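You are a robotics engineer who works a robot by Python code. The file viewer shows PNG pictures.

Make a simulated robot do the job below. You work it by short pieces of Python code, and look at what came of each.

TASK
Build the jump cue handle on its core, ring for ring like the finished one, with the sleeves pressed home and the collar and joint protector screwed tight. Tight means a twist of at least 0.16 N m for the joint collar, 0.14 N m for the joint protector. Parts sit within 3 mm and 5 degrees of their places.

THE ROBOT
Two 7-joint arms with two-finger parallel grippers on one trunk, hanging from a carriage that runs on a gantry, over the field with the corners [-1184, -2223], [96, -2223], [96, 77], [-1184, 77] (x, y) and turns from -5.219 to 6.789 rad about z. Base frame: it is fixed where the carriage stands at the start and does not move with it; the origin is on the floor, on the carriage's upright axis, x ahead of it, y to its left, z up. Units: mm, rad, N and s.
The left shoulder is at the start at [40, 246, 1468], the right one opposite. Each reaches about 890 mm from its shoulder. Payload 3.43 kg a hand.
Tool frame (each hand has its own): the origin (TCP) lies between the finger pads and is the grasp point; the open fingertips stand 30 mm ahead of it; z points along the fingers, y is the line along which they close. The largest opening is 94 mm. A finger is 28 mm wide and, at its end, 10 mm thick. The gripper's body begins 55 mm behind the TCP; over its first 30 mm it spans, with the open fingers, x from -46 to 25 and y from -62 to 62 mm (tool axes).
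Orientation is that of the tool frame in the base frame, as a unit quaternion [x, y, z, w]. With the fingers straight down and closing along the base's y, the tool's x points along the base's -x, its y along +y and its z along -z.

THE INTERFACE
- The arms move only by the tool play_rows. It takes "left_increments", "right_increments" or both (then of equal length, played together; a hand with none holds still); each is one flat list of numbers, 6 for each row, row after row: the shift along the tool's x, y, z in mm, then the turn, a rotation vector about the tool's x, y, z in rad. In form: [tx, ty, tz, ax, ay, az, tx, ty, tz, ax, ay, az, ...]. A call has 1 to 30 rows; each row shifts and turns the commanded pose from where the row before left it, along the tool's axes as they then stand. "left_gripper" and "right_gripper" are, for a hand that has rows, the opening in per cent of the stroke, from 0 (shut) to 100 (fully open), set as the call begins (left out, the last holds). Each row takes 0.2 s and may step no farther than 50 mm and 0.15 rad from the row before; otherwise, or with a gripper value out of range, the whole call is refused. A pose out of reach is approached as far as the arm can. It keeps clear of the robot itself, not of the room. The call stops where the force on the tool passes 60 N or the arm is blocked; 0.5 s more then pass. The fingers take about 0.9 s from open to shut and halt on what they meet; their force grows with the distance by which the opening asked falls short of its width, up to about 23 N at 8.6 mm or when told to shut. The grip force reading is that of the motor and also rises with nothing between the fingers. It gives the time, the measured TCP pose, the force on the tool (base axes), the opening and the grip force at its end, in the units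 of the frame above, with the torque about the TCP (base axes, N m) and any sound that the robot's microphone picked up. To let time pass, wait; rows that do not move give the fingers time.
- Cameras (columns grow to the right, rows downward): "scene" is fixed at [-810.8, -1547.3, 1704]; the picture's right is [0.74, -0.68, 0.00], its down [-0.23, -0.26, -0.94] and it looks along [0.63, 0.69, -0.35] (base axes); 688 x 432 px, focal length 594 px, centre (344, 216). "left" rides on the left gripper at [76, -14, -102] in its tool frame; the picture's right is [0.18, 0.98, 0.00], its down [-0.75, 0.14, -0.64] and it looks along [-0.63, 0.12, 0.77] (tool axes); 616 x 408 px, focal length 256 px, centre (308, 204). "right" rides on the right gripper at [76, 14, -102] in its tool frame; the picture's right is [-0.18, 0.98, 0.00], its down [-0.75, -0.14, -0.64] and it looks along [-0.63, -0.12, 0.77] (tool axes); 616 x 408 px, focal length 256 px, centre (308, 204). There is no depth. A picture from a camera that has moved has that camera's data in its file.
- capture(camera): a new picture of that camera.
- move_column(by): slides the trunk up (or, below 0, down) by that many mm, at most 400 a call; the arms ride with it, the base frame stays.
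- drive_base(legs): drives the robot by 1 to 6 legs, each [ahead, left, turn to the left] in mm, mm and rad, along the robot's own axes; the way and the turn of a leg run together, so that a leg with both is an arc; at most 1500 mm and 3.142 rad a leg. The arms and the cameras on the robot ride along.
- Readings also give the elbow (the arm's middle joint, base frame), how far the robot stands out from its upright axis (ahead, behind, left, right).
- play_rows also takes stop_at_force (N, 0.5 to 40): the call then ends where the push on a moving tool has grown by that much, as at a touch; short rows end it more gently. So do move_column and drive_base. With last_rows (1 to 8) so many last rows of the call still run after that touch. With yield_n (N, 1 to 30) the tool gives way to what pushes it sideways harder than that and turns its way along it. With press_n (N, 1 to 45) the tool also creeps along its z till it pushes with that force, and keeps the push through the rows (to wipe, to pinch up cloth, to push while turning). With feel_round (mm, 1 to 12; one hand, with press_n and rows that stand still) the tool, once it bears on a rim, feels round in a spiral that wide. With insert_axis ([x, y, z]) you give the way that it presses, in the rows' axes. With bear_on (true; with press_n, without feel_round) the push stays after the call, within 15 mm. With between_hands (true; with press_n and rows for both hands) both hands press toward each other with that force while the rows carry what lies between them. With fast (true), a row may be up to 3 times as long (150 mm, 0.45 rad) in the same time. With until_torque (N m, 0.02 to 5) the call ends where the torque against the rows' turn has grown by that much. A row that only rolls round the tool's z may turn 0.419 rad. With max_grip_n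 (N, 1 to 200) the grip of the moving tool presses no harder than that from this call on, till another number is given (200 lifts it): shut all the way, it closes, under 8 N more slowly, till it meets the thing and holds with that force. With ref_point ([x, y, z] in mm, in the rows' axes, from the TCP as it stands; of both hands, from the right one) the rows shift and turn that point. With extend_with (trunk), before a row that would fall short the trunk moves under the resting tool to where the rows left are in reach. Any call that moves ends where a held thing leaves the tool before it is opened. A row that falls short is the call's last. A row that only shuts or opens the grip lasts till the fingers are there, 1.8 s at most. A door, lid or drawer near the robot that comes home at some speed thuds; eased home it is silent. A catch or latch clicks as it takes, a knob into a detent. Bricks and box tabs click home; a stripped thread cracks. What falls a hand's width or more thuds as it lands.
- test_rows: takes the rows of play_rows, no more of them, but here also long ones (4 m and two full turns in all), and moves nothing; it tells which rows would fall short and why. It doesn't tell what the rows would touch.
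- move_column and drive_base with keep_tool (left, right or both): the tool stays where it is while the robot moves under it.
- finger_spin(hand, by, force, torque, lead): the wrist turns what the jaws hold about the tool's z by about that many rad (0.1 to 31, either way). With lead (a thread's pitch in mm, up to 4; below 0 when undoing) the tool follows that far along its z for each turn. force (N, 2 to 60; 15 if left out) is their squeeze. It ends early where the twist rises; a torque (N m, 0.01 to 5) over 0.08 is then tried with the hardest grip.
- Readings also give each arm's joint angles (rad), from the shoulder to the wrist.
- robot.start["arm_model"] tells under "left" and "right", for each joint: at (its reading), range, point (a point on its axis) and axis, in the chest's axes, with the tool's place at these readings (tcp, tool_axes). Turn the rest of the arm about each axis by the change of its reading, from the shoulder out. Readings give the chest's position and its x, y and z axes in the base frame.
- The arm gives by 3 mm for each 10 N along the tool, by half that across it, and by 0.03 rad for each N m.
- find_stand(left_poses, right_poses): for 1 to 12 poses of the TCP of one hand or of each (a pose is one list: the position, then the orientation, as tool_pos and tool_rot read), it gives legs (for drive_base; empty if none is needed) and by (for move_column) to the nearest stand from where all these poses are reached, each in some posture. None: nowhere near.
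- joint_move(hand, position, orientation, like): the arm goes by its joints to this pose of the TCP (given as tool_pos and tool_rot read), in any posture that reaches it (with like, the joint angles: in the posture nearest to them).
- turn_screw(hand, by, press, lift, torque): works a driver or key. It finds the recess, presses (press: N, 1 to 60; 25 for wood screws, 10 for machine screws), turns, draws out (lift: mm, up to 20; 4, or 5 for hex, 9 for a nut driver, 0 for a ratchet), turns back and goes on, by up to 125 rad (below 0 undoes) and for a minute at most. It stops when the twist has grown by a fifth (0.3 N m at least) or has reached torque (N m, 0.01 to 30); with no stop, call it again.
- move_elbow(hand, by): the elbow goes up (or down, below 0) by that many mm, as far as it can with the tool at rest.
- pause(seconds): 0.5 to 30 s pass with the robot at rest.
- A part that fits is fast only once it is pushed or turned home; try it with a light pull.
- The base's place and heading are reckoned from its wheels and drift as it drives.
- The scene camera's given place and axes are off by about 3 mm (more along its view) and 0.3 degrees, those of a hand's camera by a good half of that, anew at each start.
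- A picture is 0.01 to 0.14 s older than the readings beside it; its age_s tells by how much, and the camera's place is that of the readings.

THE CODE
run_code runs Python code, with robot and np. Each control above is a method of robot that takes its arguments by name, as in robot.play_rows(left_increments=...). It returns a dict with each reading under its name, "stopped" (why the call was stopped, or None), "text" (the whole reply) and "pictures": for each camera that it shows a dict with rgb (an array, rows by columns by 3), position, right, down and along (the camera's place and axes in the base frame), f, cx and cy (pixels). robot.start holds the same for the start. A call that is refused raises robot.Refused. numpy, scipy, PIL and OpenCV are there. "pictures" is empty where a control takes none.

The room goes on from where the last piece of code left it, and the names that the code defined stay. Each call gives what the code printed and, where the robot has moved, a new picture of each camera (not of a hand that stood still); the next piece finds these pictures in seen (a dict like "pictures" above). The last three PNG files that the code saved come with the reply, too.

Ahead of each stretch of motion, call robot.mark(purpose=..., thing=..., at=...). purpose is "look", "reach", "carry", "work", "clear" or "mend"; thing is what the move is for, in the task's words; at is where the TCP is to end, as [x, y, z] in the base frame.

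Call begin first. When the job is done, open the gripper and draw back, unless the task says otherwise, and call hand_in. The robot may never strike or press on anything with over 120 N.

Request:
begin()

```text
The code runs in /workdir/runs/start0.
time: 0.0
left_tool_pos: [267.1, 178.2, 1004.4]
left_tool_rot: [0.0, 1.0, 0.0, 0.0]
left_force: [0.0, 0.7, 0.0]
left_torque: [0.02, -0.01, 0.01]
left_finger_gap: 94.1
left_grasp_force: 0.0
left_joint angles: [-0.445, 0.127, -0.262, 2.243, -0.002, -1.78, 0.293]
left_elbow: [-80.1, 280.6, 1149.8]
right_tool_pos: [291.9, -400.5, 1086.8]
right_tool_rot: [0.001, 1.0, 0.0, -0.001]
right_force: [-0.2, 0.6, 0.3]
right_torque: [0.04, -0.01, 0.01]
right_finger_gap: 93.8
right_grasp_force: 0.1
right_joint angles: [-0.775, 1.85, 0.188, 2.246, -0.963, -0.197, 2.321]
right_elbow: [130.9, -571.2, 1518.6]
trunk travel left (down, up): [-781.0, 0.0]
robot x, y, heading: [-1.9, -0.1, -0.003]
stands out: [361.0, 148.0, 343.0, 651.0]
chest position: [0.3, -0.2, 1467.1]
chest axes: [[1.0, 0.0, 0.0], [0.0, 1.0, 0.0], [0.0, 0.0, 1.0]]
at 0 s; pictures: scene, right, left
```

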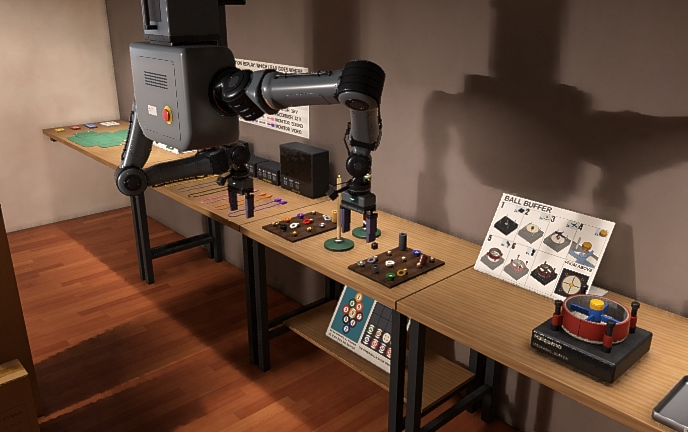

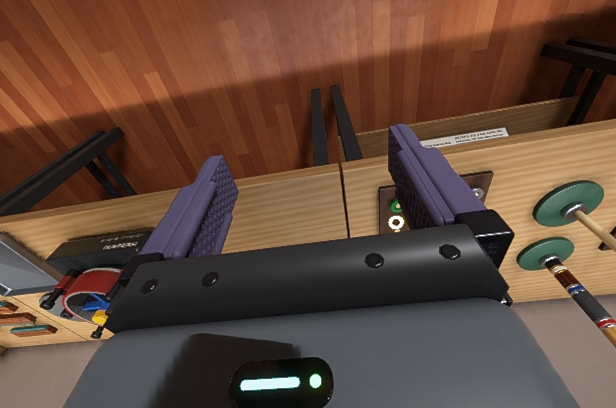

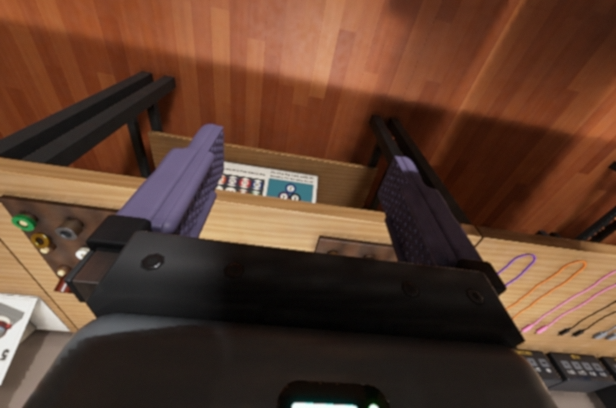

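```python
from PIL import Image
import json
print(robot.start.keys())
for k,v in robot.start.items():
    if k not in('pictures','text'): print(k, v)
for c,p in robot.start['pictures'].items():
    print(c,{k:(v if k!='rgb' else v.shape) for k,v in p.items()})
def crop(p,box,s,name):
    im=Image.fromarray(p['rgb']).crop(box)
    im=im.resize((im.width*s,im.height*s),Image.LANCZOS); im.save(name)
crop(robot.start['pictures']['scene'],(250,160,460,300),6,'a.png')
crop(robot.start['pictures']['right'],(366,150,616,350),5,'b.png')
```

```text
dict_keys(['stopped', 'text', 'time', 'left_tool_pos', 'left_tool_rot', 'left_force', 'left_torque', 'left_finger_gap', 'left_grasp_force', 'left_joint angles', 'left_elbow', 'right_tool_pos', 'right_tool_rot', 'right_force', 'right_torque', 'right_finger_gap', 'right_grasp_force', 'right_joint angles', 'right_elbow', 'trunk travel left (down, up)', 'robot x, y, heading', 'stands out', 'chest position', 'chest axes', 'pictures', 'arm_model'])
stopped None
time 0.0
left_tool_pos [267.1, 178.2, 1004.4]
left_tool_rot [0.0, 1.0, 0.0, 0.0]
left_force [0.0, 0.7, 0.0]
left_torque [0.02, -0.01, 0.01]
left_finger_gap 94.1
left_grasp_force 0.0
left_joint angles [-0.445, 0.127, -0.262, 2.243, -0.002, -1.78, 0.293]
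left_elbow [-80.1, 280.6, 1149.8]
right_tool_pos [291.9, -400.5, 1086.8]
right_tool_rot [0.001, 1.0, 0.0, -0.001]
right_force [-0.2, 0.6, 0.3]
right_torque [0.04, -0.01, 0.01]
right_finger_gap 93.8
right_grasp_force 0.1
right_joint angles [-0.775, 1.85, 0.188, 2.246, -0.963, -0.197, 2.321]
right_elbow [130.9, -571.2, 1518.6]
trunk travel left (down, up) [-781.0, 0.0]
robot x, y, heading [-1.9, -0.1, -0.003]
stands out [361.0, 148.0, 343.0, 651.0]
chest position [0.3, -0.2, 1467.1]
chest axes [[1.0, 0.0, 0.0], [0.0, 1.0, 0.0], [0.0, 0.0, 1.0]]
arm_model {'left': {'at': [-0.44523, 0.12758, -0.26162, 2.24292, -0.00227, -1.78111, 0.29269], 'range': [[-1.15192, 2.96706], [-0.40143, 2.56563], [-2.56563, 2.56563], [0.03491, 2.51327], [-1.46608, 1.46608], [-2.00713, 2.00713], [-3.00197, 3.00197]], 'point': [[40.0, 173.2, 0.0], [40.0, 246.2, 0.0], [-3.4, 259.1, -91.0], [-77.9, 281.3, -317.2], [193.6, 200.1, -288.7], [266.8, 178.1, -272.4], [266.8, 178.1, -327.4]], 'axis': [[0.0, -1.0, 0.0], [0.9025, 0.0, -0.4306], [0.4271, -0.1272, 0.8952], [-0.2863, -0.9581, 0.0004], [-0.1998, 0.0602, 0.978], [-0.2885, -0.9575, 0.0], [0.0, 0.0, 1.0]], 'slides': [False, False, False, False, False, False, False], 'tcp': [266.8, 178.1, -462.4], 'tool_axes': [[-1.0, 0.0, 0.0], [0.0, 1.0, 0.0], [0.0, 0.0, -1.0]]}, 'right': {'at': [-0.7744, 1.85075, 0.18832, 2.24589, -0.96412, -0.19635, 2.32094], 'range': [[-1.15192, 2.96706], [-0.40143, 2.56563], [-2.56563, 2.56563], [0.03491, 2.51327], [-1.46608, 1.46608], [-2.00713, 2.00713], [-3.00197, 3.00197]], 'point': [[40.0, -173.2, 0.0], [40.0, -246.2, 0.0], [59.6, -343.9, 20.1], [131.3, -570.2, 49.5], [301.0, -411.2, -114.9], [290.6, -400.1, -191.6], [290.6, -400.1, -246.6]], 'axis': [[0.0, -1.0, 0.0], [-0.7148, 0.0, 0.6993], [0.1932, -0.9611, 0.1975], [0.5264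, 0.2714, 0.8057], [0.6683, -0.7179, -0.1948], [0.7319, 0.6814, -0.0001], [0.0001, -0.0004, -1.0]], 'slides': [False, False, False, False, False, False, False], 'tcp': [290.7, -400.1, -381.6], 'tool_axes': [[-1.0, 0.0005, -0.0001], [0.0005, 1.0, -0.0004], [0.0001, -0.0004, -1.0]]}}
scene {'position': array([ -810.8, -1547.3,  1704. ]), 'right': array([ 0.7371, -0.6758,  0.    ]), 'down': array([-0.2347, -0.2559, -0.9378]), 'along': array([ 0.6337,  0.6912, -0.3472]), 'f': 593.5, 'cx': 344.0, 'cy': 216.0, 'age_s': 0.122, 'rgb': (432, 688, 3)}
right {'position': array([ 214.6, -384.5, 1189. ]), 'right': array([1.847e-01, 9.828e-01, 6.000e-04]), 'down': array([ 0.7536, -0.142 ,  0.6418]), 'along': array([ 0.6308, -0.1181, -0.7669]), 'f': 255.6, 'cx': 308.0, 'cy': 204.0, 'age_s': 0.128, 'rgb': (408, 616, 3)}
left {'position': array([ 189.6,  162.9, 1108. ]), 'right': array([-0.1843,  0.9829,  0.    ]), 'down': array([0.7528, 0.1412, 0.6429]), 'along': array([ 0.6318,  0.1185, -0.766 ]), 'f': 255.6, 'cx': 308.0, 'cy': 204.0, 'age_s': 0.099, 'rgb': (408, 616, 3)}
at 0 s; pictures: a.png, b.png
```

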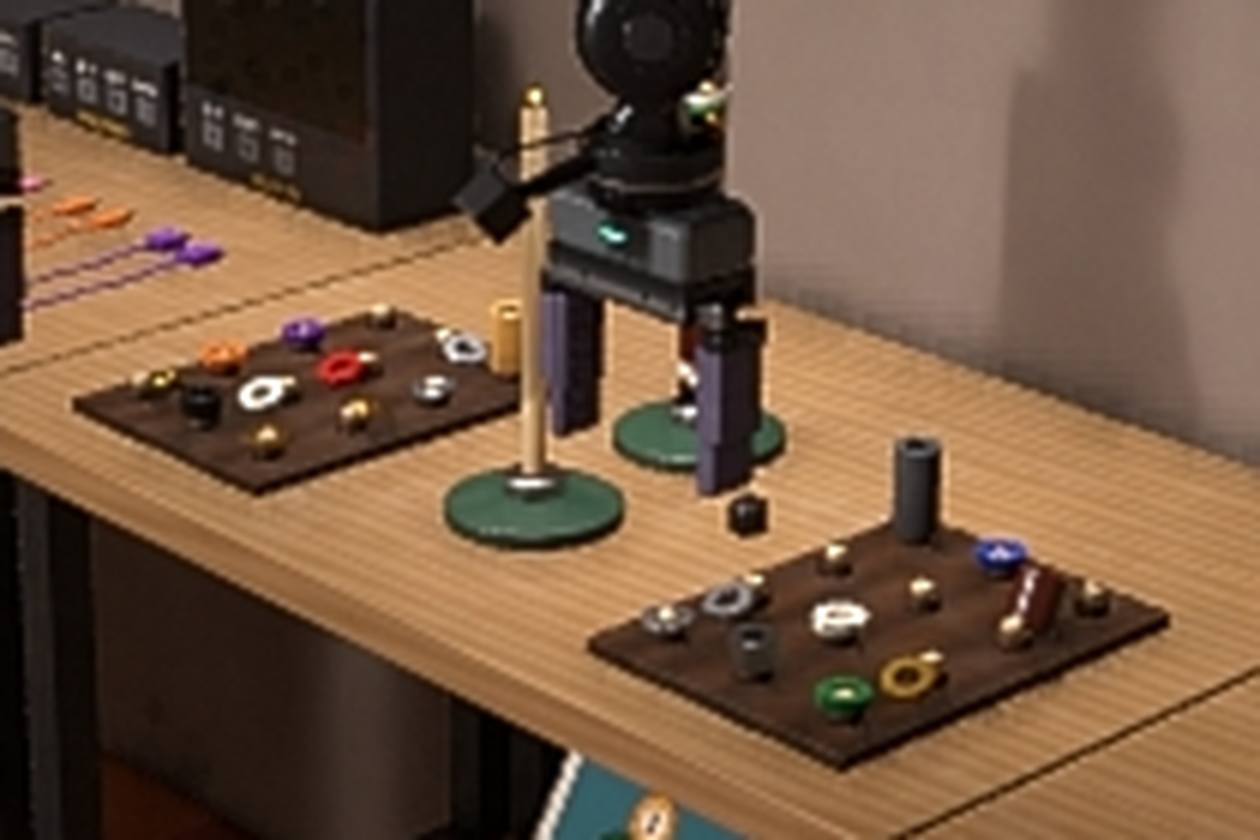

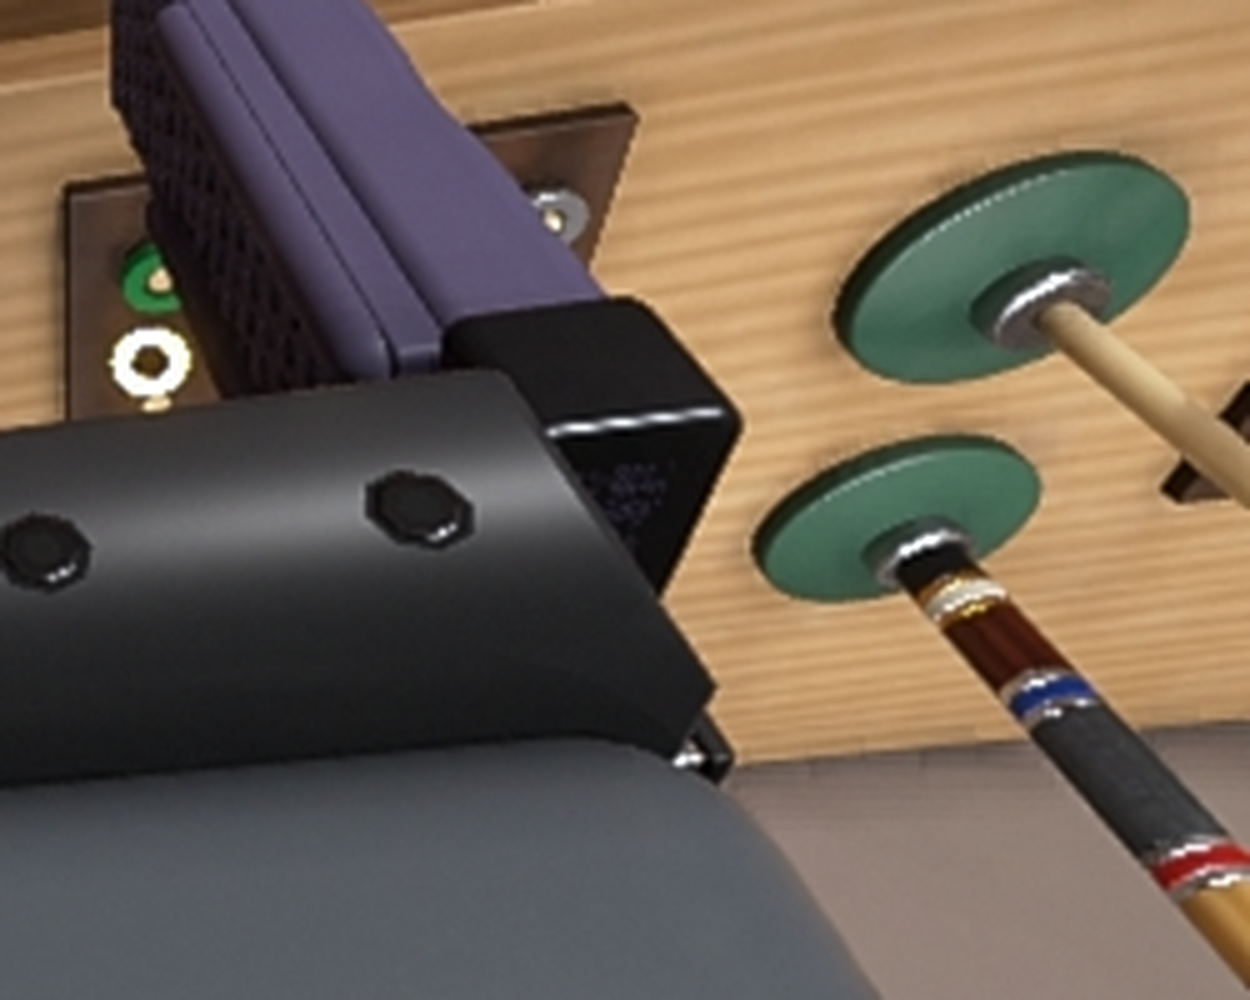

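```python
from scipy.spatial.transform import Rotation as Rot
import cv2
def ray(p,u,v):
    d=np.array(p['along'])+(u-p['cx'])/p['f']*np.array(p['right'])+(v-p['cy'])/p['f']*np.array(p['down'])
    return np.array(p['position'],float), d/np.linalg.norm(d)
def onz(p,u,v,z):
    o,d=ray(p,u,v); return o+d*(z-o[2])/d[2]
def proj(p,X):
    r=np.array(X,float)-np.array(p['position']); z=r@np.array(p['along'])
    return np.array([p['cx']+p['f']*(r@np.array(p['right']))/z,p['cy']+p['f']*(r@np.array(p['down']))/z])
def tri(obs):
    A=np.zeros((3,3));b=np.zeros(3)
    for p,u,v in obs:
        o,d=ray(p,u,v);M=np.eye(3)-np.outer(d,d);A+=M;b+=M@o
    X=np.linalg.solve(A,b)
    return X.round(1),[ (proj(p,X)-[u,v]).round(1) for p,u,v in obs]
S0=robot.start['pictures']['scene'];R0=robot.start['pictures']['right'];L0=robot.start['pictures']['left']
print('core',tri([(S0,338.8,240.8),(R0,575.4,211)]))
print('model',tri([(S0,250+690/6,160+411/6),(R0,366+930/5,150+557/5)]))
print('tray corner',tri([(S0,250+588/6,160+640/6),(R0,366+637/5,150+115/5)]))
print('tray corner',tri([(S0,250+843/6,160+757/6),(R0,366+68/5,150+195/5)]))
print('green',tri([(S0,250+843/6,160+693/6),(R0,366+157/5,150+280/5)]))
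crop(L0,(0,170,130,320),7,'a.png')
crop(S0,(150,100,480,330),4,'b.png')
```

```text
core (array([707.2, 142.2, 753.3]), [array([-0.3,  0. ]), array([-0.5,  0.4])])
model (array([870.9, 148.7, 766.1]), [array([ 0.6, -0.7]), array([ 0.1, -1.6])])
tray corner (array([561.7, -70.7, 755.2]), [array([-0.3,  0.1]), array([-0.5,  0.5])])
tray corner (array([ 554. , -296.7,  761.7]), [array([-0.1,  0.1]), array([-0.1,  0.1])])
green (array([ 590.1, -263.6,  779.7]), [array([ 0.2, -0.2]), array([ 0.1, -0.5])])
at 0 s; pictures: a.png, b.png
```

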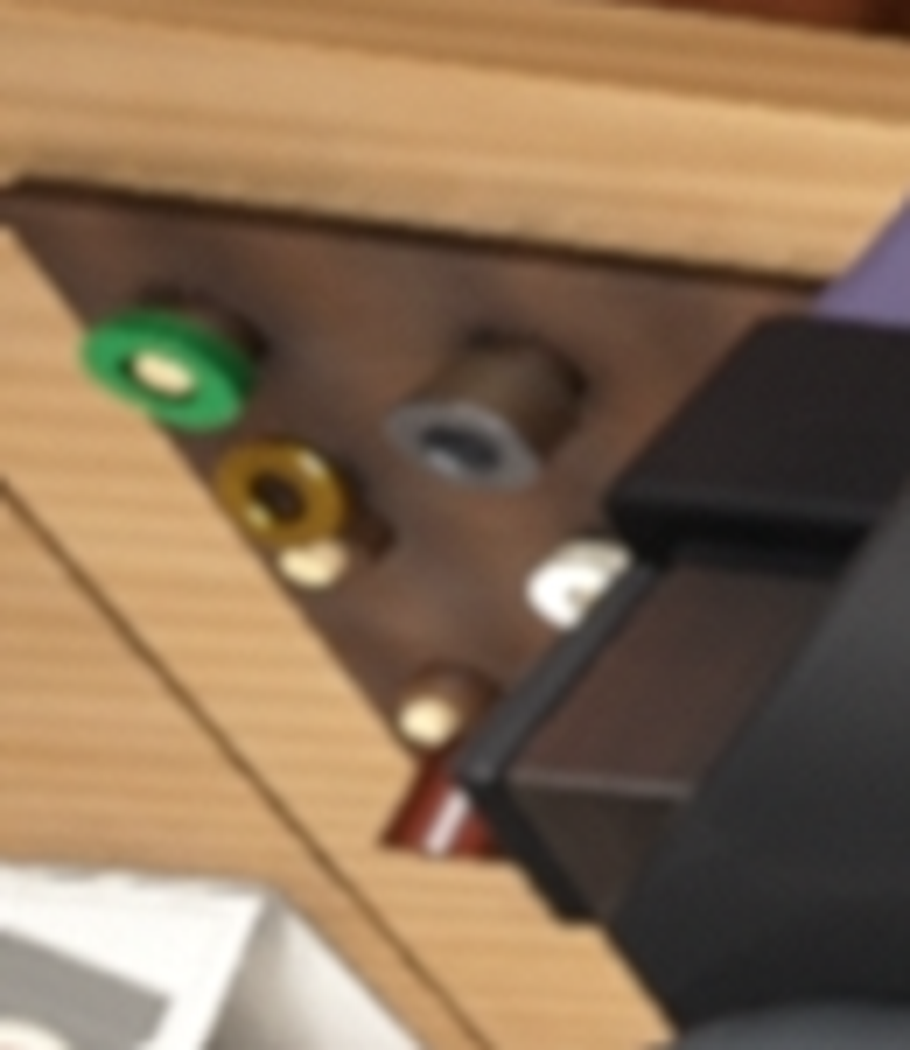

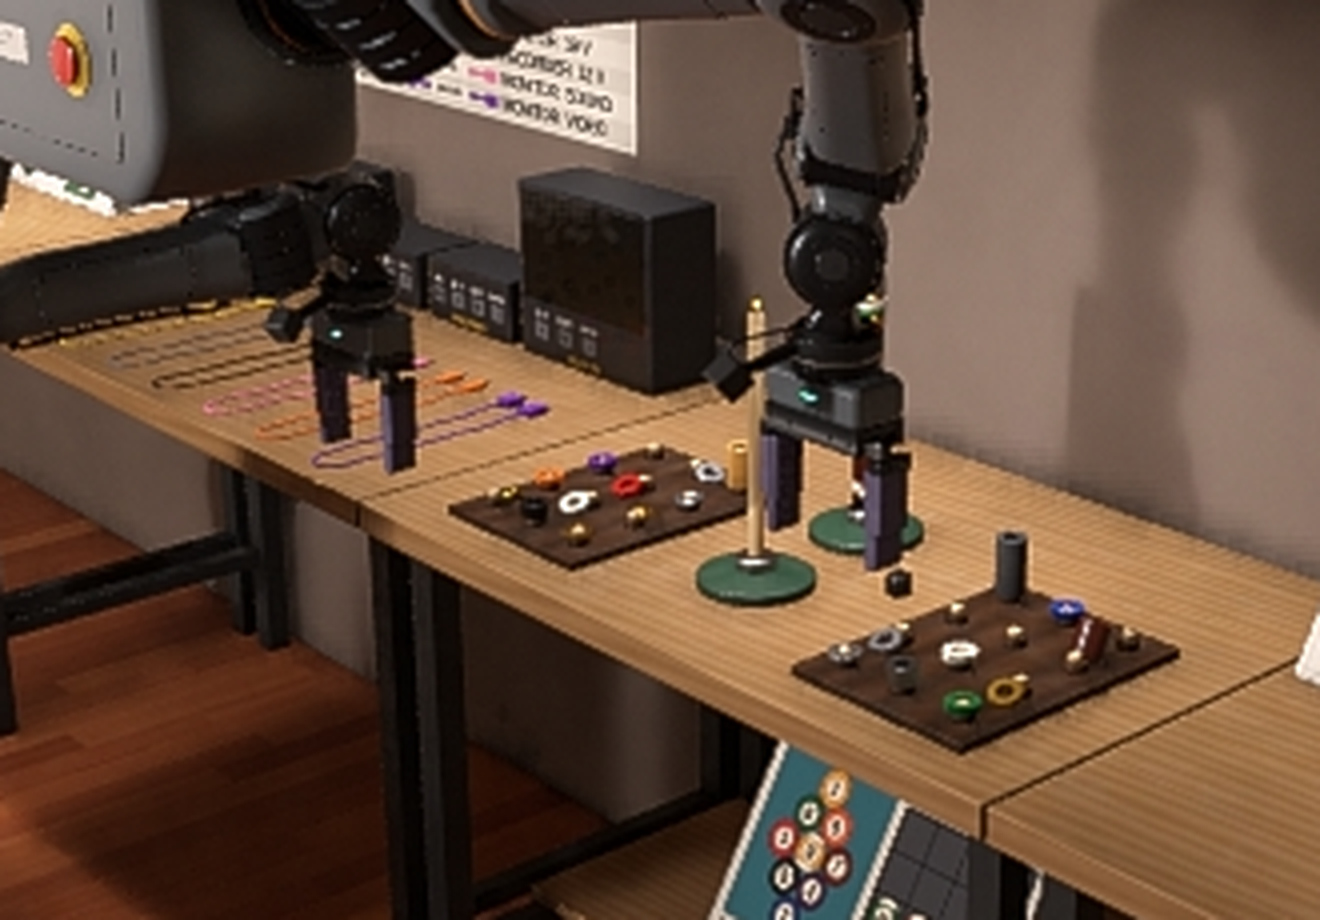

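```python
from scipy.spatial.transform import Slerp
from scipy.optimize import least_squares
ST=dict(robot.start)
def upd(r):
    for k,v in r.items():
        if k not in('pictures',): ST[k]=v
    return r
def pose(h): return np.array(ST[h+'_tool_pos'],float),Rot.from_quat(ST[h+'_tool_rot'])
def ori(yaw,tilt,top=True):
    # fingers lean from straight down by tilt (deg) toward heading yaw (deg); top: camera on the upper side
    y=np.radians(yaw);t=np.radians(tilt);hd=np.array([np.cos(y),np.sin(y),0]);up=np.array([0,0,1.])
    z=hd*np.sin(t)-up*np.cos(t); x=hd*np.cos(t)+up*np.sin(t)
    if not top: x=-x
    return Rot.from_matrix(np.c_[x,np.cross(z,x),z])
AM=robot.start['arm_model']
def fk(h,q,chest=None,full=False):
    m=AM[h];R=np.eye(3);t=np.zeros(3);pts=[]
    for i in range(7):
        a=np.array(m['axis'][i]);a=a/np.linalg.norm(a);p=np.array(m['point'][i])
        pts.append(R@p+t)
        Ri=Rot.from_rotvec(a*(q[i]-m['at'][i])).as_matrix()
        t=R@(p-Ri@p)+t;R=R@Ri
    P=R@np.array(m['tcp'])+t;O=R@np.array(m['tool_axes']).T
    c=np.array(ST['chest position'] if chest is None else chest[:3],float)
    C=np.array(ST['chest axes']).T if chest is None else Rot.from_euler('z',chest[3] if len(chest)>3 else 0).as_matrix()
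    if full: return C@P+c,C@O,[C@x+c for x in pts]
    return C@P+c,C@O
def ik(h,P,R,q0,chest=None,w=0.3):
    rg=np.array(AM[h]['range']);Rm=R.as_matrix();q0=np.clip(q0,rg[:,0]+.02,rg[:,1]-.02)
    mid=rg.mean(1);hw=(rg[:,1]-rg[:,0])/2
    def f(q):
        p,O=fk(h,q,chest)
        return np.r_[p-P,200*Rot.from_matrix(O@Rm.T).as_rotvec(),w*(q-q0),1.0*((q-mid)/hw)**5]
    s=least_squares(f,q0,bounds=(rg[:,0],rg[:,1]),max_nfev=60)
    return s.x,np.linalg.norm(s.fun[:6]),np.min(np.minimum(s.x-rg[:,0],rg[:,1]-s.x))
def campose(h,P,R):
    s=1 if h=='right' else -1
    Rm=R.as_matrix()
    al=np.array([-0.6318,-0.1185*s,0.766]);ri=np.array([-0.1843*s,0.9829,0]);dn=np.array([-0.7528,-0.1412*s,-0.6429])
    return dict(position=P+Rm@np.array([76,14*s,-102.]),along=Rm@al,right=Rm@ri,down=Rm@dn,f=255.6,cx=308.,cy=204.)
for h in('left','right'): print(fk(h,ST[h+'_joint angles']))
# rough heights
def hgt(p,v_u,xy):
    zs=np.arange(700,1200,1.);e=[abs(proj(p,[xy[0],xy[1],z])[1]-v_u) for z in zs];return zs[np.argmin(e)]
print('core top',hgt(S0,160+88/6,(707,142)),hgt(S0,160+108/6,(707,142)))
for n,(u,v) in dict(Rnear1=(588,640),Rnear2=(843,757),Rfar2=(1168,615),Lnear1=(75,400),Lnear2=(258,485),Lfar1=(385,310)).items():
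    print(n,onz(S0,250+u/6,160+v/6,757).round())
for n,(u,v) in dict(cap=(747,530),grey=(917,535),maple=(508,368)).items():
    print(n,onz(S0,250+u/6,160+v/6,750 if n=='cap' else 770).round())
```

```text
(array([ 267.39393003,  177.50826032, 1004.81703828]), array([[-9.99999032e-01, -4.83245717e-04,  1.30499870e-03],
       [-4.84658736e-04,  9.99999296e-01, -1.08267521e-03],
       [-1.30447459e-03, -1.08330664e-03, -9.99998562e-01]]))
(array([ 290.83624125, -400.11580801, 1085.20487325]), array([[-9.99999229e-01,  1.27806388e-03,  4.09544869e-04],
       [ 1.27826926e-03,  9.99999306e-01,  4.04278254e-04],
       [-4.08827810e-04,  4.04751430e-04, -9.99999919e-01]]))
core top 1038.0 1025.0
Rnear1 [560. -74. 757.]
Rnear2 [ 561. -290.  757.]
Rfar2 [ 856. -294.  757.]
Lnear1 [563. 480. 757.]
Lnear2 [563. 263. 757.]
Lfar1 [854. 476. 757.]
cap [767.  -8. 750.]
grey [ 810. -122.  770.]
maple [818. 290. 770.]
at 0 s; pictures: none, as the robot has not moved
```

```python
import time
for z in (765,775,785):
    print(z,onz(S0,338.8,240.8,z).round(),onz(R0,575.4,211,z).round(),onz(S0,250+690/6,160+411/6,z).round(),onz(R0,366+930/5,150+557/5,z).round())
print('edge',onz(S0,396,301,748).round(),onz(S0,240,225,748).round(),onz(R0,340,164,748).round(),onz(L0,300,204,748).round())
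print(tri([(R0,366+68/5,150+195/5),(L0,1,198),(S0,250+843/6,160+757/6)]))
print(tri([(R0,366+157/5,150+280/5),(L0,167/7,170+370/7),(S0,250+843/6,160+693/6)]))
qs={'right':np.array([0.3,1.0,0.0,1.6,0,0,-1.8]),'left':np.array([0.3,1.0,0.0,1.6,0,0,1.8])}
def best(h,P,R,chest):
    out=[]
    for q0 in (qs[h],qs[h]*[1,1,1,1,1,1,-1]):
        q,e,m=ik(h,np.array(P,float),R,q0,chest,w=0.1); out.append((e>1.5,-m,q,e))
    out.sort(key=lambda a:a[:2]);return out[0]
for H in (1350,1250,1150):
  ch=[90,70,H,0];print('H',H)
  for h,P,yaw in (('right',(600,-260,780),10),('right',(810,-260,780),10),('right',(810,-120,820),20),('right',(675,95,1100),45),('right',(675,95,790),45),
                  ('left',(600,440,780),-10),('left',(810,440,780),-10),('left',(675,95,1100),-35),('left',(675,95,790),-35)):
    b=best(h,P,ori(yaw,52),ch);p,O,pts=fk(h,b[2],ch,True)
    print(h,P,b[2].round(2),round(b[3],1),round(-b[1],2),pts[3].round())
```

```text
765 [690. 121. 765.] [693. 129. 765.] [865. 146. 765.] [880. 153. 765.]
775 [674. 103. 775.] [682. 117. 775.] [847. 128. 775.] [864. 140. 775.]
785 [658.  85. 785.] [670. 104. 785.] [829. 110. 785.] [849. 127. 785.]
edge [ 509. -365.  748.] [514. 584. 748.] [ 487. -371.  748.] [489. 204. 748.]
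(array([ 551.1, -299.1,  766.4]), [array([-0.8,  0.5]), array([ 1.2, -1.5]), array([-0.1, -0.7])])
(array([ 586.4, -266.6,  784.8]), [array([-0.6, -0.1]), array([ 1.2, -1.6]), array([ 0.2, -0.9])])
H 1350
right (600, -260, 780) [ 0.1   0.8  -0.79  1.44  0.09 -0.27 -2.24] 0.0 0.76 [ 176. -403. 1100.]
right (810, -260, 780) [ 0.86  0.25 -1.45  0.18  0.    0.2  -1.79] 4.7 0.15 [ 386. -229. 1132.]
right (810, -120, 820) [ 0.81  0.33 -1.22  0.69 -0.14 -0.09 -2.08] 0.0 0.66 [ 377. -260. 1131.]
right (675, 95, 1100) [ 1.03  0.5  -1.12  1.74 -0.79 -0.57 -1.7 ] 0.0 0.68 [ 404. -313. 1202.]
right (675, 95, 790) [ 0.63  0.23 -1.23  0.99 -0.17 -0.17 -2.39] 0.0 0.62 [ 337. -224. 1084.]
left (600, 440, 780) [ 0.11  0.85 -0.79  1.4   0.07 -0.19 -2.19] 0.0 0.81 [ 177.  557. 1114.]
left (810, 440, 780) [ 0.86  0.3  -1.47  0.18 -0.    0.24 -1.78] 11.7 0.14 [ 384.  386. 1134.]
left (675, 95, 1100) [ 0.93  0.57 -1.01  1.84 -0.82 -0.72 -1.63] 0.0 0.65 [ 381.  476. 1184.]
left (675, 95, 790) [ 0.64  0.35 -1.35  1.12 -0.01 -0.28 -2.2 ] 0.0 0.75 [ 332.  403. 1090.]
H 1250
right (600, -260, 780) [ 0.08  1.   -0.72  1.78 -0.01 -0.46 -2.1 ] 0.0 0.74 [ 169. -450. 1052.]
right (810, -260, 780) [ 0.76  0.62 -1.02  0.96 -0.24 -0.22 -2.05] 0.0 0.92 [ 342. -351. 1049.]
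right (810, -120, 820) [ 0.78  0.51 -0.99  1.12 -0.33 -0.36 -2.11] 0.0 0.89 [ 359. -318. 1043.]
right (675, 95, 1100) [ 1.43  0.53 -1.33  1.8  -0.89 -0.42 -1.33] 0.0 0.58 [ 435. -323. 1215.]
right (675, 95, 790) [ 0.67  0.37 -1.14  1.36 -0.32 -0.41 -2.28] 0.0 0.72 [ 341. -273. 1001.]
left (600, 440, 780) [ 0.07  1.07 -0.72  1.73 -0.02 -0.36 -2.04] 0.0 0.78 [ 167.  604. 1073.]
left (810, 440, 780) [ 0.76  0.64 -0.99  0.89 -0.28 -0.13 -2.08] 0.0 0.86 [ 340.  499. 1055.]
left (675, 95, 1100) [ 1.39  0.62 -1.27  1.89 -0.98 -0.55 -1.2 ] 0.0 0.49 [ 420.  488. 1207.]
left (675, 95, 790) [ 0.56  0.44 -1.05  1.47 -0.23 -0.53 -2.28] 0.0 0.72 [312. 437. 989.]
H 1150
right (600, -260, 780) [ 0.02  1.13 -0.48  2.02 -0.25 -0.59 -1.91] 0.0 0.49 [ 161. -476.  992.]
right (810, -260, 780) [ 0.74  0.72 -0.79  1.24 -0.46 -0.41 -2.03] 0.0 0.97 [ 327. -383.  966.]
right (810, -120, 820) [ 0.88  0.61 -0.94  1.34 -0.54 -0.5  -1.95] 0.0 0.93 [ 366. -349.  977.]
right (675, 95, 1100) [ 1.77  0.52 -1.46  1.78 -0.94 -0.21 -1.11] 0.0 0.53 [ 432. -318. 1215.]
right (675, 95, 790) [ 0.75  0.43 -1.05  1.59 -0.54 -0.56 -2.1 ] 0.0 0.84 [ 359. -294.  927.]
left (600, 440, 780) [ 0.07  1.27 -0.59  1.98 -0.18 -0.47 -1.83] 0.0 0.53 [ 164.  635. 1036.]
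left (810, 440, 780) [ 0.78  0.79 -0.86  1.19 -0.47 -0.31 -1.99] 0.0 1.0 [325. 539. 982.]
left (675, 95, 1100) [ 1.81  0.61 -1.49  1.87 -1.   -0.31 -0.95] 0.0 0.46 [ 416.  485. 1223.]
left (675, 95, 790) [ 0.65  0.51 -0.96  1.7  -0.48 -0.69 -2.08] 0.0 0.82 [330. 459. 915.]
at 0 s; pictures: none, as the robot has not moved
```

```python
def incs(P0,R0_,poses):
    out=[];P,R=np.array(P0,float),R0_
    for Pn,Rn in poses:
        out+=list(R.inv().apply(np.array(Pn)-P))+list((R.inv()*Rn).as_rotvec());P,R=np.array(Pn,float),Rn
    return [float(x) for x in out]
def jpath(h,q0,q1,n,Pend=None,Rend=None):
    ps=[]
    for i in range(n+1):
        s=i/n; s=0.5*s+0.5*(3*s*s-2*s**3)
        p,O=fk(h,q0+(q1-q0)*s);ps.append((p,Rot.from_matrix(O)))
    P0,R0_=pose(h);d0=P0-ps[0][0];r0=(R0_*ps[0][1].inv()).as_rotvec()
    d1=Pend-ps[-1][0];r1=(Rend*ps[-1][1].inv()).as_rotvec()
    return [(p+d0+(d1-d0)*i/n,Rot.from_rotvec(r0+(r1-r0)*i/n)*R) for i,(p,R) in enumerate(ps)][1:]
psi=np.radians(50);zt=np.array([np.cos(psi),np.sin(psi),0]);xt=np.array([np.sin(psi),-np.cos(psi),0])
RlookR=Rot.from_matrix(np.c_[xt,np.cross(zt,xt),zt]);PlookR=np.array([720,14,950.])
c=campose('right',PlookR,RlookR);print(c['position'],[proj(c,[855,133,z]).round() for z in (760,900,1075)],[proj(c,[678,108,z]).round() for z in (760,900,1040)])
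RlookL=ori(0,52);PlookL=np.array([570,375,905.])
c=campose('left',PlookL,RlookL);print(c['position'],[proj(c,[x,y,765]).round() for x in (563,856) for y in (263,478)])
off=np.array([90,70,-217.])
qR0=np.array(ST['right_joint angles']);qL0=np.array(ST['left_joint angles'])
qR1,e,m=ik('right',PlookR-off,RlookR,np.array([0.4,0.9,-0.6,1.6,-0.6,-0.6,-0.3]),w=0.3);print(qR1.round(2),e,m)
qL1,e,m=ik('left',PlookL-off,RlookL,np.array([0.07,1.07,-0.72,1.73,-0.02,-0.36,-2.04]),w=0.3);print(qL1.round(2),e,m)
n=28
pR=jpath('right',qR0,qR1,n,PlookR-off,RlookR);pL=jpath('left',qL0,qL1,n,PlookL-off,RlookL)
iR=incs(*pose('right'),pR);iL=incs(*pose('left'),pL)
for i_ in (iR,iL):
    a=np.array(i_).reshape(-1,6);print(np.linalg.norm(a[:,:3],axis=1).max(),np.linalg.norm(a[:,3:],axis=1).max())
print([p.round() for p,_ in pR[::4]]);print([p.round() for p,_ in pL[::4]])
print(robot.test_rows(left_increments=iL,right_increments=iR)['text'])
```

```text
[ 712.65504149 -112.98839153  936.        ] [array([515.,  13.]), array([355.,  47.]), array([183.,  84.])] [array([571., 214.]), array([387., 237.]), array([229., 256.])]
[ 536.41317526  389.         1027.68628776] [array([390., 245.]), array([183., 218.]), array([400.,  22.]), array([235., -17.])]
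[ 0.52  0.54 -0.82  1.49 -0.16  0.2  -0.86] 0.007201649004791739 0.9387907075743429
[ 0.1   1.18 -0.65  2.2  -0.11 -0.89 -1.79] 0.001356704581363406 0.3132526492529566
29.485802533131835 0.13459229377564152
12.911285329308363 0.14520835519018724
[array([ 297., -402., 1085.]), array([ 326., -404., 1077.]), array([ 372., -393., 1064.]), array([ 433., -355., 1054.]), array([ 503., -286., 1060.]), array([ 569., -196., 1090.]), array([ 613., -106., 1136.])]
[array([ 274.,  181., 1005.]), array([ 309.,  194., 1013.]), array([ 353.,  210., 1027.]), array([ 396.,  228., 1048.]), array([ 432.,  248., 1071.]), array([ 458.,  270., 1093.]), array([ 474.,  292., 1112.])]
right hand would fall short: row 14, 15, 16, 17, 18, 19, 20, 21, 22, 23, 24, 25, 26, 27, 28 (row 14: joint 1 at its end (1 is at the shoulder); short by 11.0 mm and 0.07 rad; another posture of the arm reaches the last pose; with extend_with the robot looks for a place from which the rows are in reach)
at 0 s; pictures: scene
```

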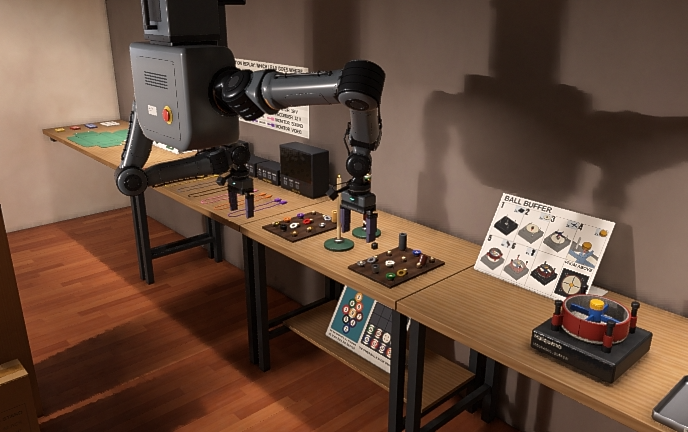

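```python
def show(r,keys=None):
    upd(r)
    print('t',r.get('time'),'stopped:',r.get('stopped'))
    for h in('left','right'):
        if keys and h not in keys: continue
        print(h,r[h+'_tool_pos'],'F',r[h+'_force'],'T',r[h+'_torque'],'gap',r[h+'_finger_gap'],'g',r[h+'_grasp_force'],'q',r[h+'_joint angles'])
    ex=[l for l in r['text'].split('\n') if not l.startswith(('left_','right_','time','trunk travel','robot x','stands out','chest'))]
    if ex: print('  |',' / '.join(ex))
    return r
robot.mark(purpose='look',thing='finished handle',at=PlookR.tolist())
r=show(robot.drive_base(legs=[[90,70,0]]));print(r['robot x, y, heading'],r['chest position'])
up=np.array([0,0,217.])
r=show(robot.joint_move(hand='right',position=(PlookR+up).tolist(),orientation=RlookR.as_quat().tolist(),like=qR1.tolist()))
robot.mark(purpose='look',thing='parts on the left tray',at=PlookL.tolist())
r=show(robot.joint_move(hand='left',position=(PlookL+up).tolist(),orientation=RlookL.as_quat().tolist(),like=qL1.tolist()))
print(r['chest position'])
```

```text
t 1.4 stopped: None
left [356.1, 248.7, 1004.8] F [1.0, -0.1, -0.1] T [0.02, -0.01, 0.01] gap 94.1 g 0.1 q [-0.445, 0.127, -0.262, 2.243, -0.002, -1.782, 0.293]
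right [381.5, -329.7, 1087.1] F [-0.1, 0.6, 0.4] T [0.0, 0.01, 0.0] gap 93.8 g 0.0 q [-0.775, 1.852, 0.188, 2.246, -0.965, -0.195, 2.321]
[92.2, 68.9, 0.003] [90.8, 68.2, 1467.1]
t 5.6 stopped: None
left [356.5, 248.8, 1004.8] F [-0.9, 0.1, -0.3] T [0.0, 0.01, 0.04] gap 94.1 g 0.0 q [-0.445, 0.127, -0.262, 2.244, -0.002, -1.784, 0.293]
right [720.3, 13.6, 1167.9] F [0.2, -0.3, -0.2] T [0.0, 0.02, -0.02] gap 93.8 g 0.1 q [0.52, 0.536, -0.813, 1.487, -0.162, 0.197, -0.867]
t 8.5 stopped: None
left [570.5, 375.5, 1121.7] F [-0.5, 0.0, -0.4] T [0.0, 0.02, 0.01] gap 94.1 g 0.1 q [0.096, 1.182, -0.66, 2.196, -0.087, -0.887, -1.81]
right [720.2, 13.6, 1167.7] F [-0.8, 0.1, 0.2] T [-0.02, 0.04, -0.01] gap 93.8 g 0.1 q [0.518, 0.534, -0.815, 1.482, -0.161, 0.202, -0.867]
[90.6, 70.3, 1468.5]
at 9 s; pictures: scene, right, left
```

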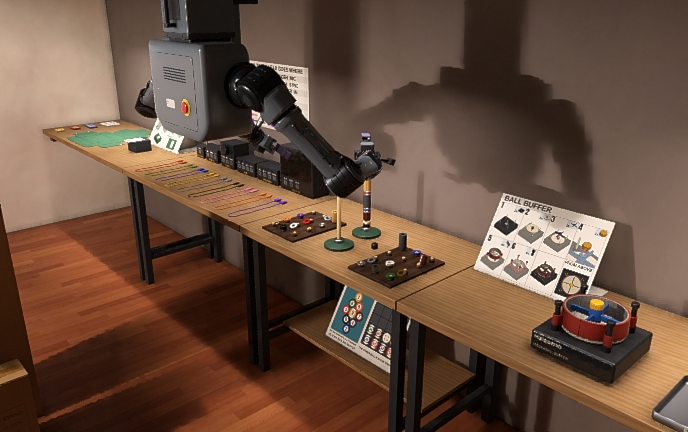

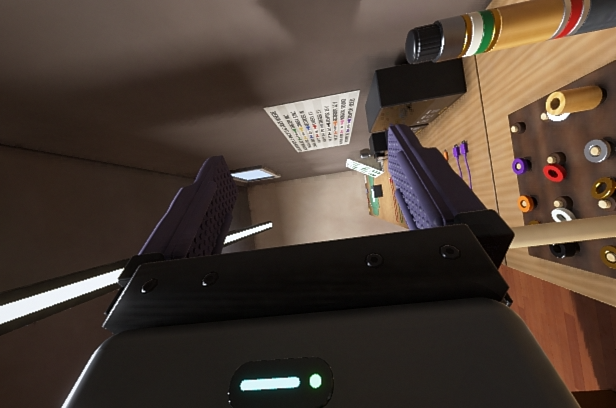

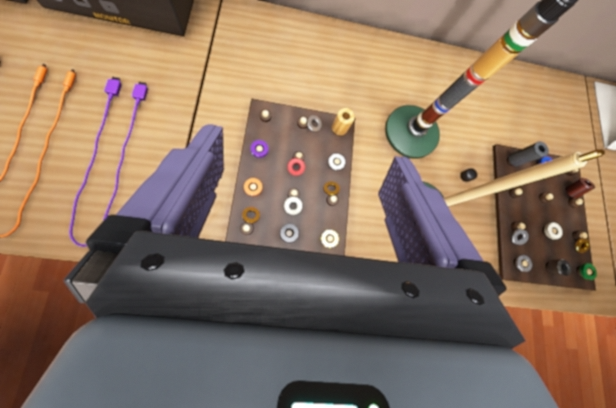

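```python
S1,R1,L1=seen['scene'],seen['right'],seen['left']
crop(L1,(215,90,375,270),6,'a.png')
crop(L1,(380,0,616,300),4,'b.png')
crop(R1,(396,0,616,280),4,'c.png')
print('coretop',tri([(L1,603,153),(S0,250+535/6,160+88/6)]))
print('modeltop',tri([(R1,412,45),(L1,572,-3)]))
print('modelbase',tri([(L1,418,125),(S0,250+690/6,160+411/6),(R0,366+930/5,150+557/5)]))
print('cap',tri([(L1,469,174),(S0,250+747/6,160+515/6)]))
```

```text
coretop (array([ 667.7,   91.6, 1058.5]), [array([-1.8,  1.4]), array([ 0.2, -0.3])])
modeltop (array([ 837.3,  116.8, 1070.9]), [array([1.2, 0.4]), array([ 0.9, -1.2])])
modelbase (array([842.7, 121.5, 784.7]), [array([-1.2,  1.3]), array([ 0.4, -1.4]), array([-1.6, -1.2])])
cap (array([762.4, -14. , 765. ]), [array([-0.4,  0.5]), array([ 0.2, -0.2])])
at 9 s; pictures: a.png, b.png, c.png
```

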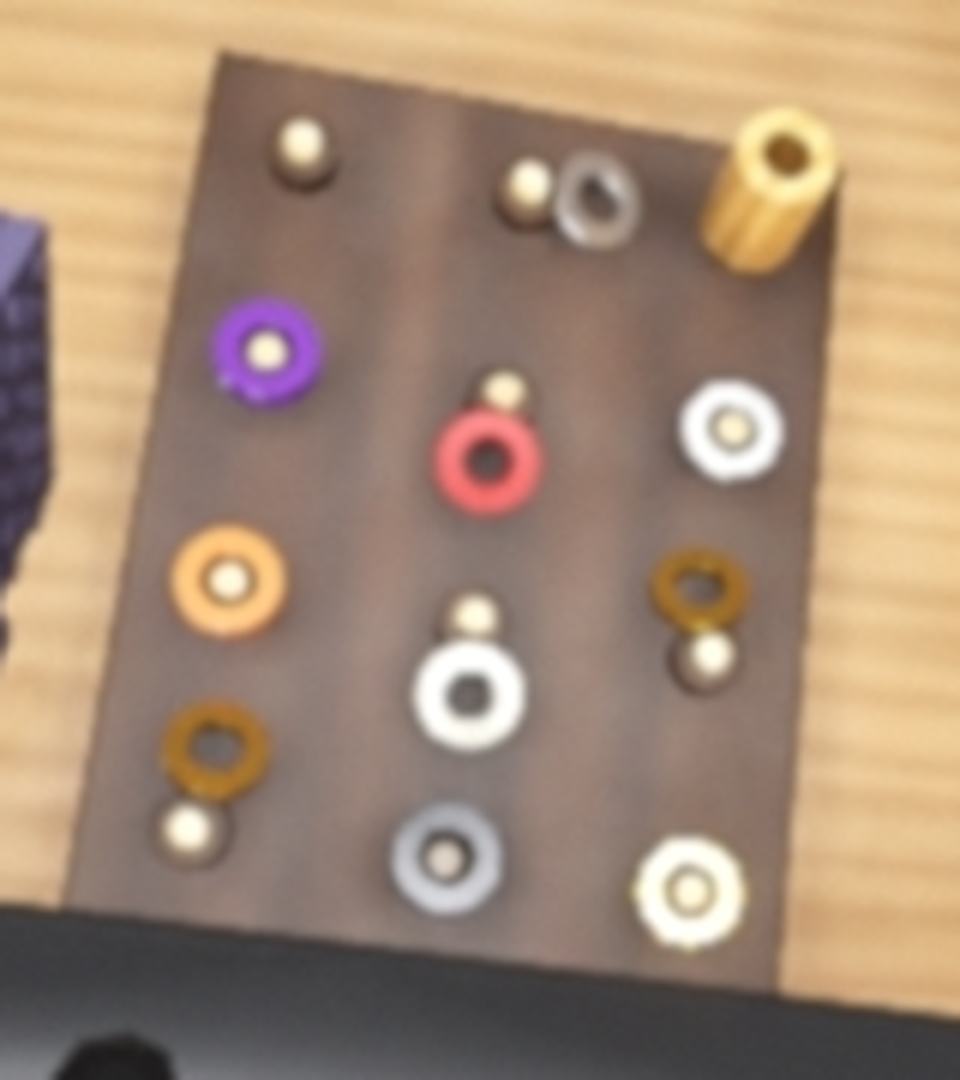

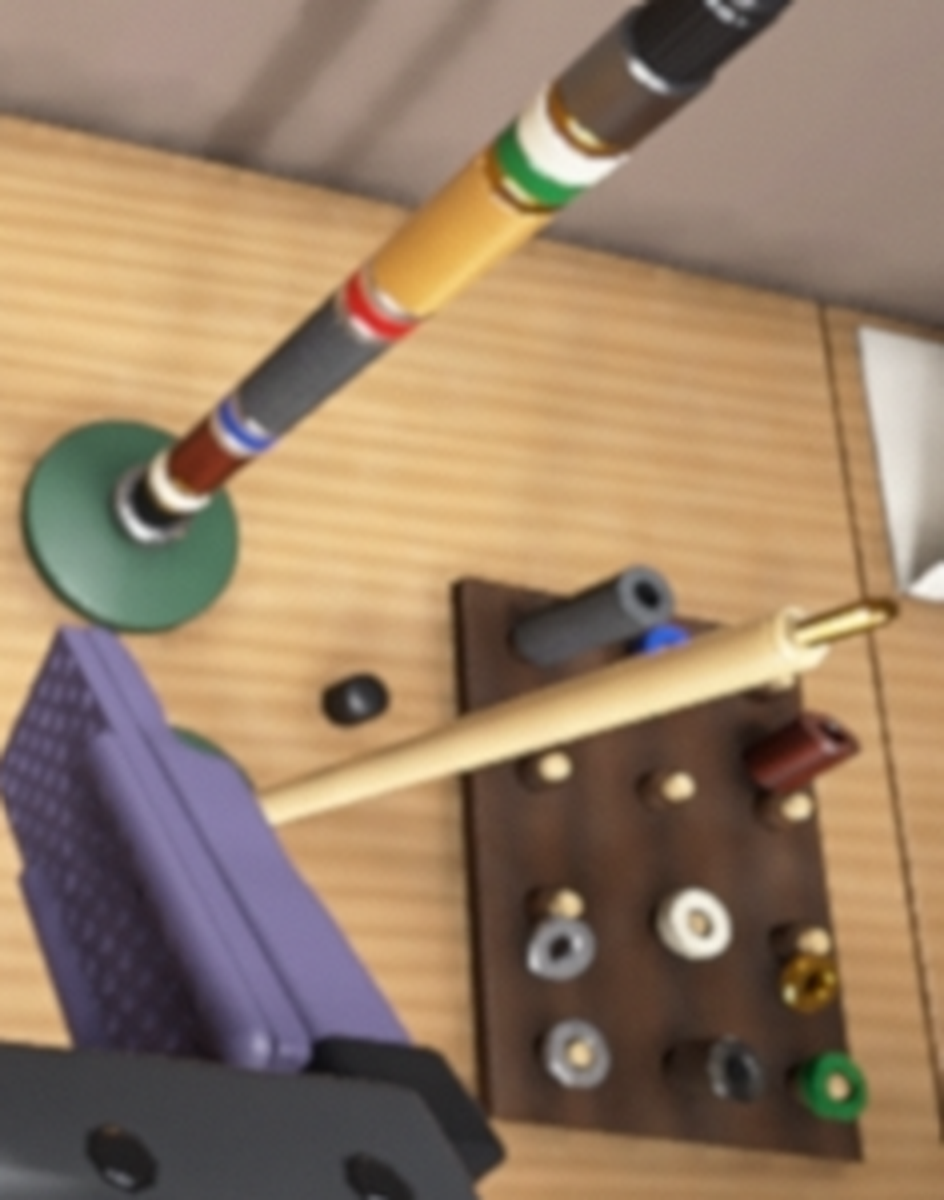

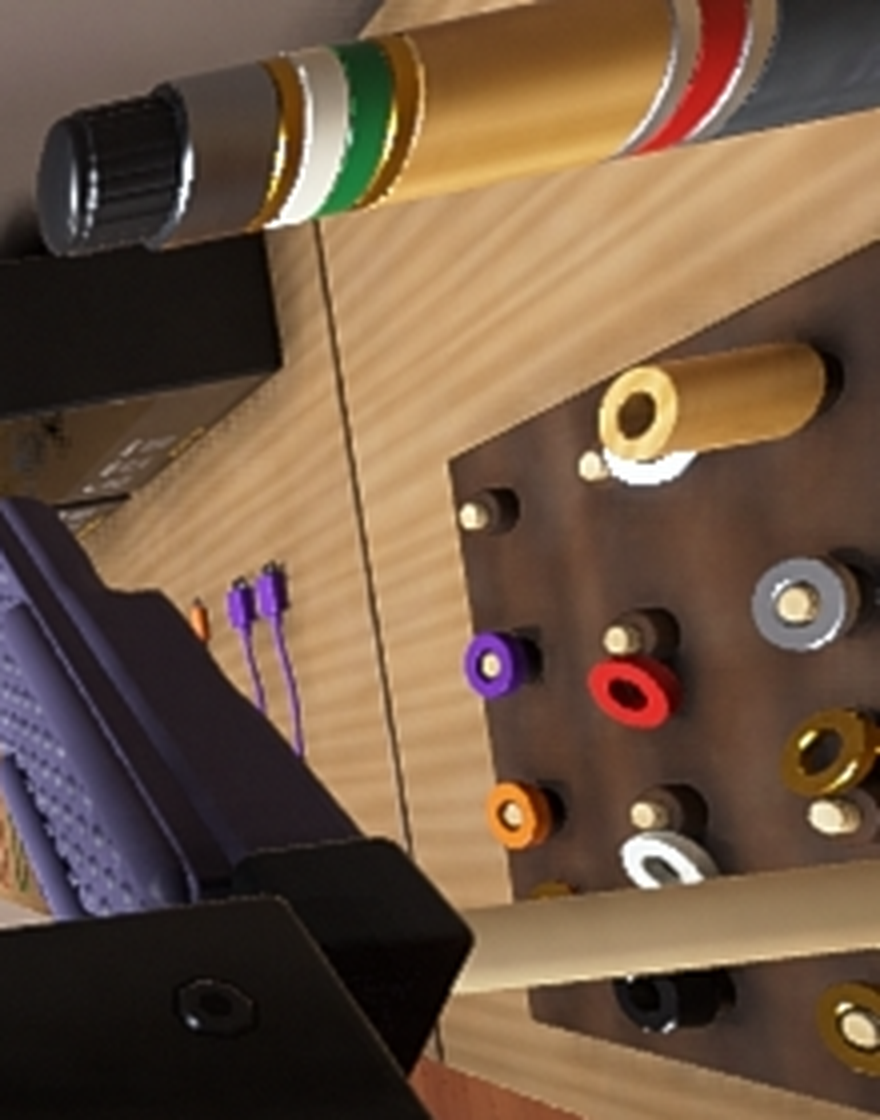

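```python
robot.mark(purpose='look',thing='finished handle',at=PlookR.tolist())
r=show(robot.move_column(by=-218));print(r['chest position'])
R2=robot.capture(camera='right')['pictures']['right'];L2=robot.capture(camera='left')['pictures']['left'];S2=robot.capture(camera='scene')['pictures']['scene']
im=Image.fromarray(R2['rgb']).crop((150,0,360,130)).resize((1470,910),Image.LANCZOS);im.save('a.png')
im=Image.fromarray(R2['rgb']).crop((340,0,550,130)).resize((1470,910),Image.LANCZOS);im.save('b.png')
crop(L2,(170,0,430,250),5,'c.png')
```

```text
t 11.8 stopped: None
left [569.9, 375.2, 903.3] F [-0.2, -0.4, -0.3] T [0.02, -0.05, -0.04] gap 94.1 g 0.0 q [0.103, 1.185, -0.668, 2.197, -0.086, -0.887, -1.803]
right [720.9, 14.0, 948.7] F [-0.1, 0.7, 0.0] T [-0.01, 0.0, 0.01] gap 93.8 g 0.1 q [0.52, 0.536, -0.819, 1.484, -0.159, 0.201, -0.864]
[91.2, 69.3, 1251.2]
at 12 s; pictures: scene, right, left, a.png, b.png, c.png
```

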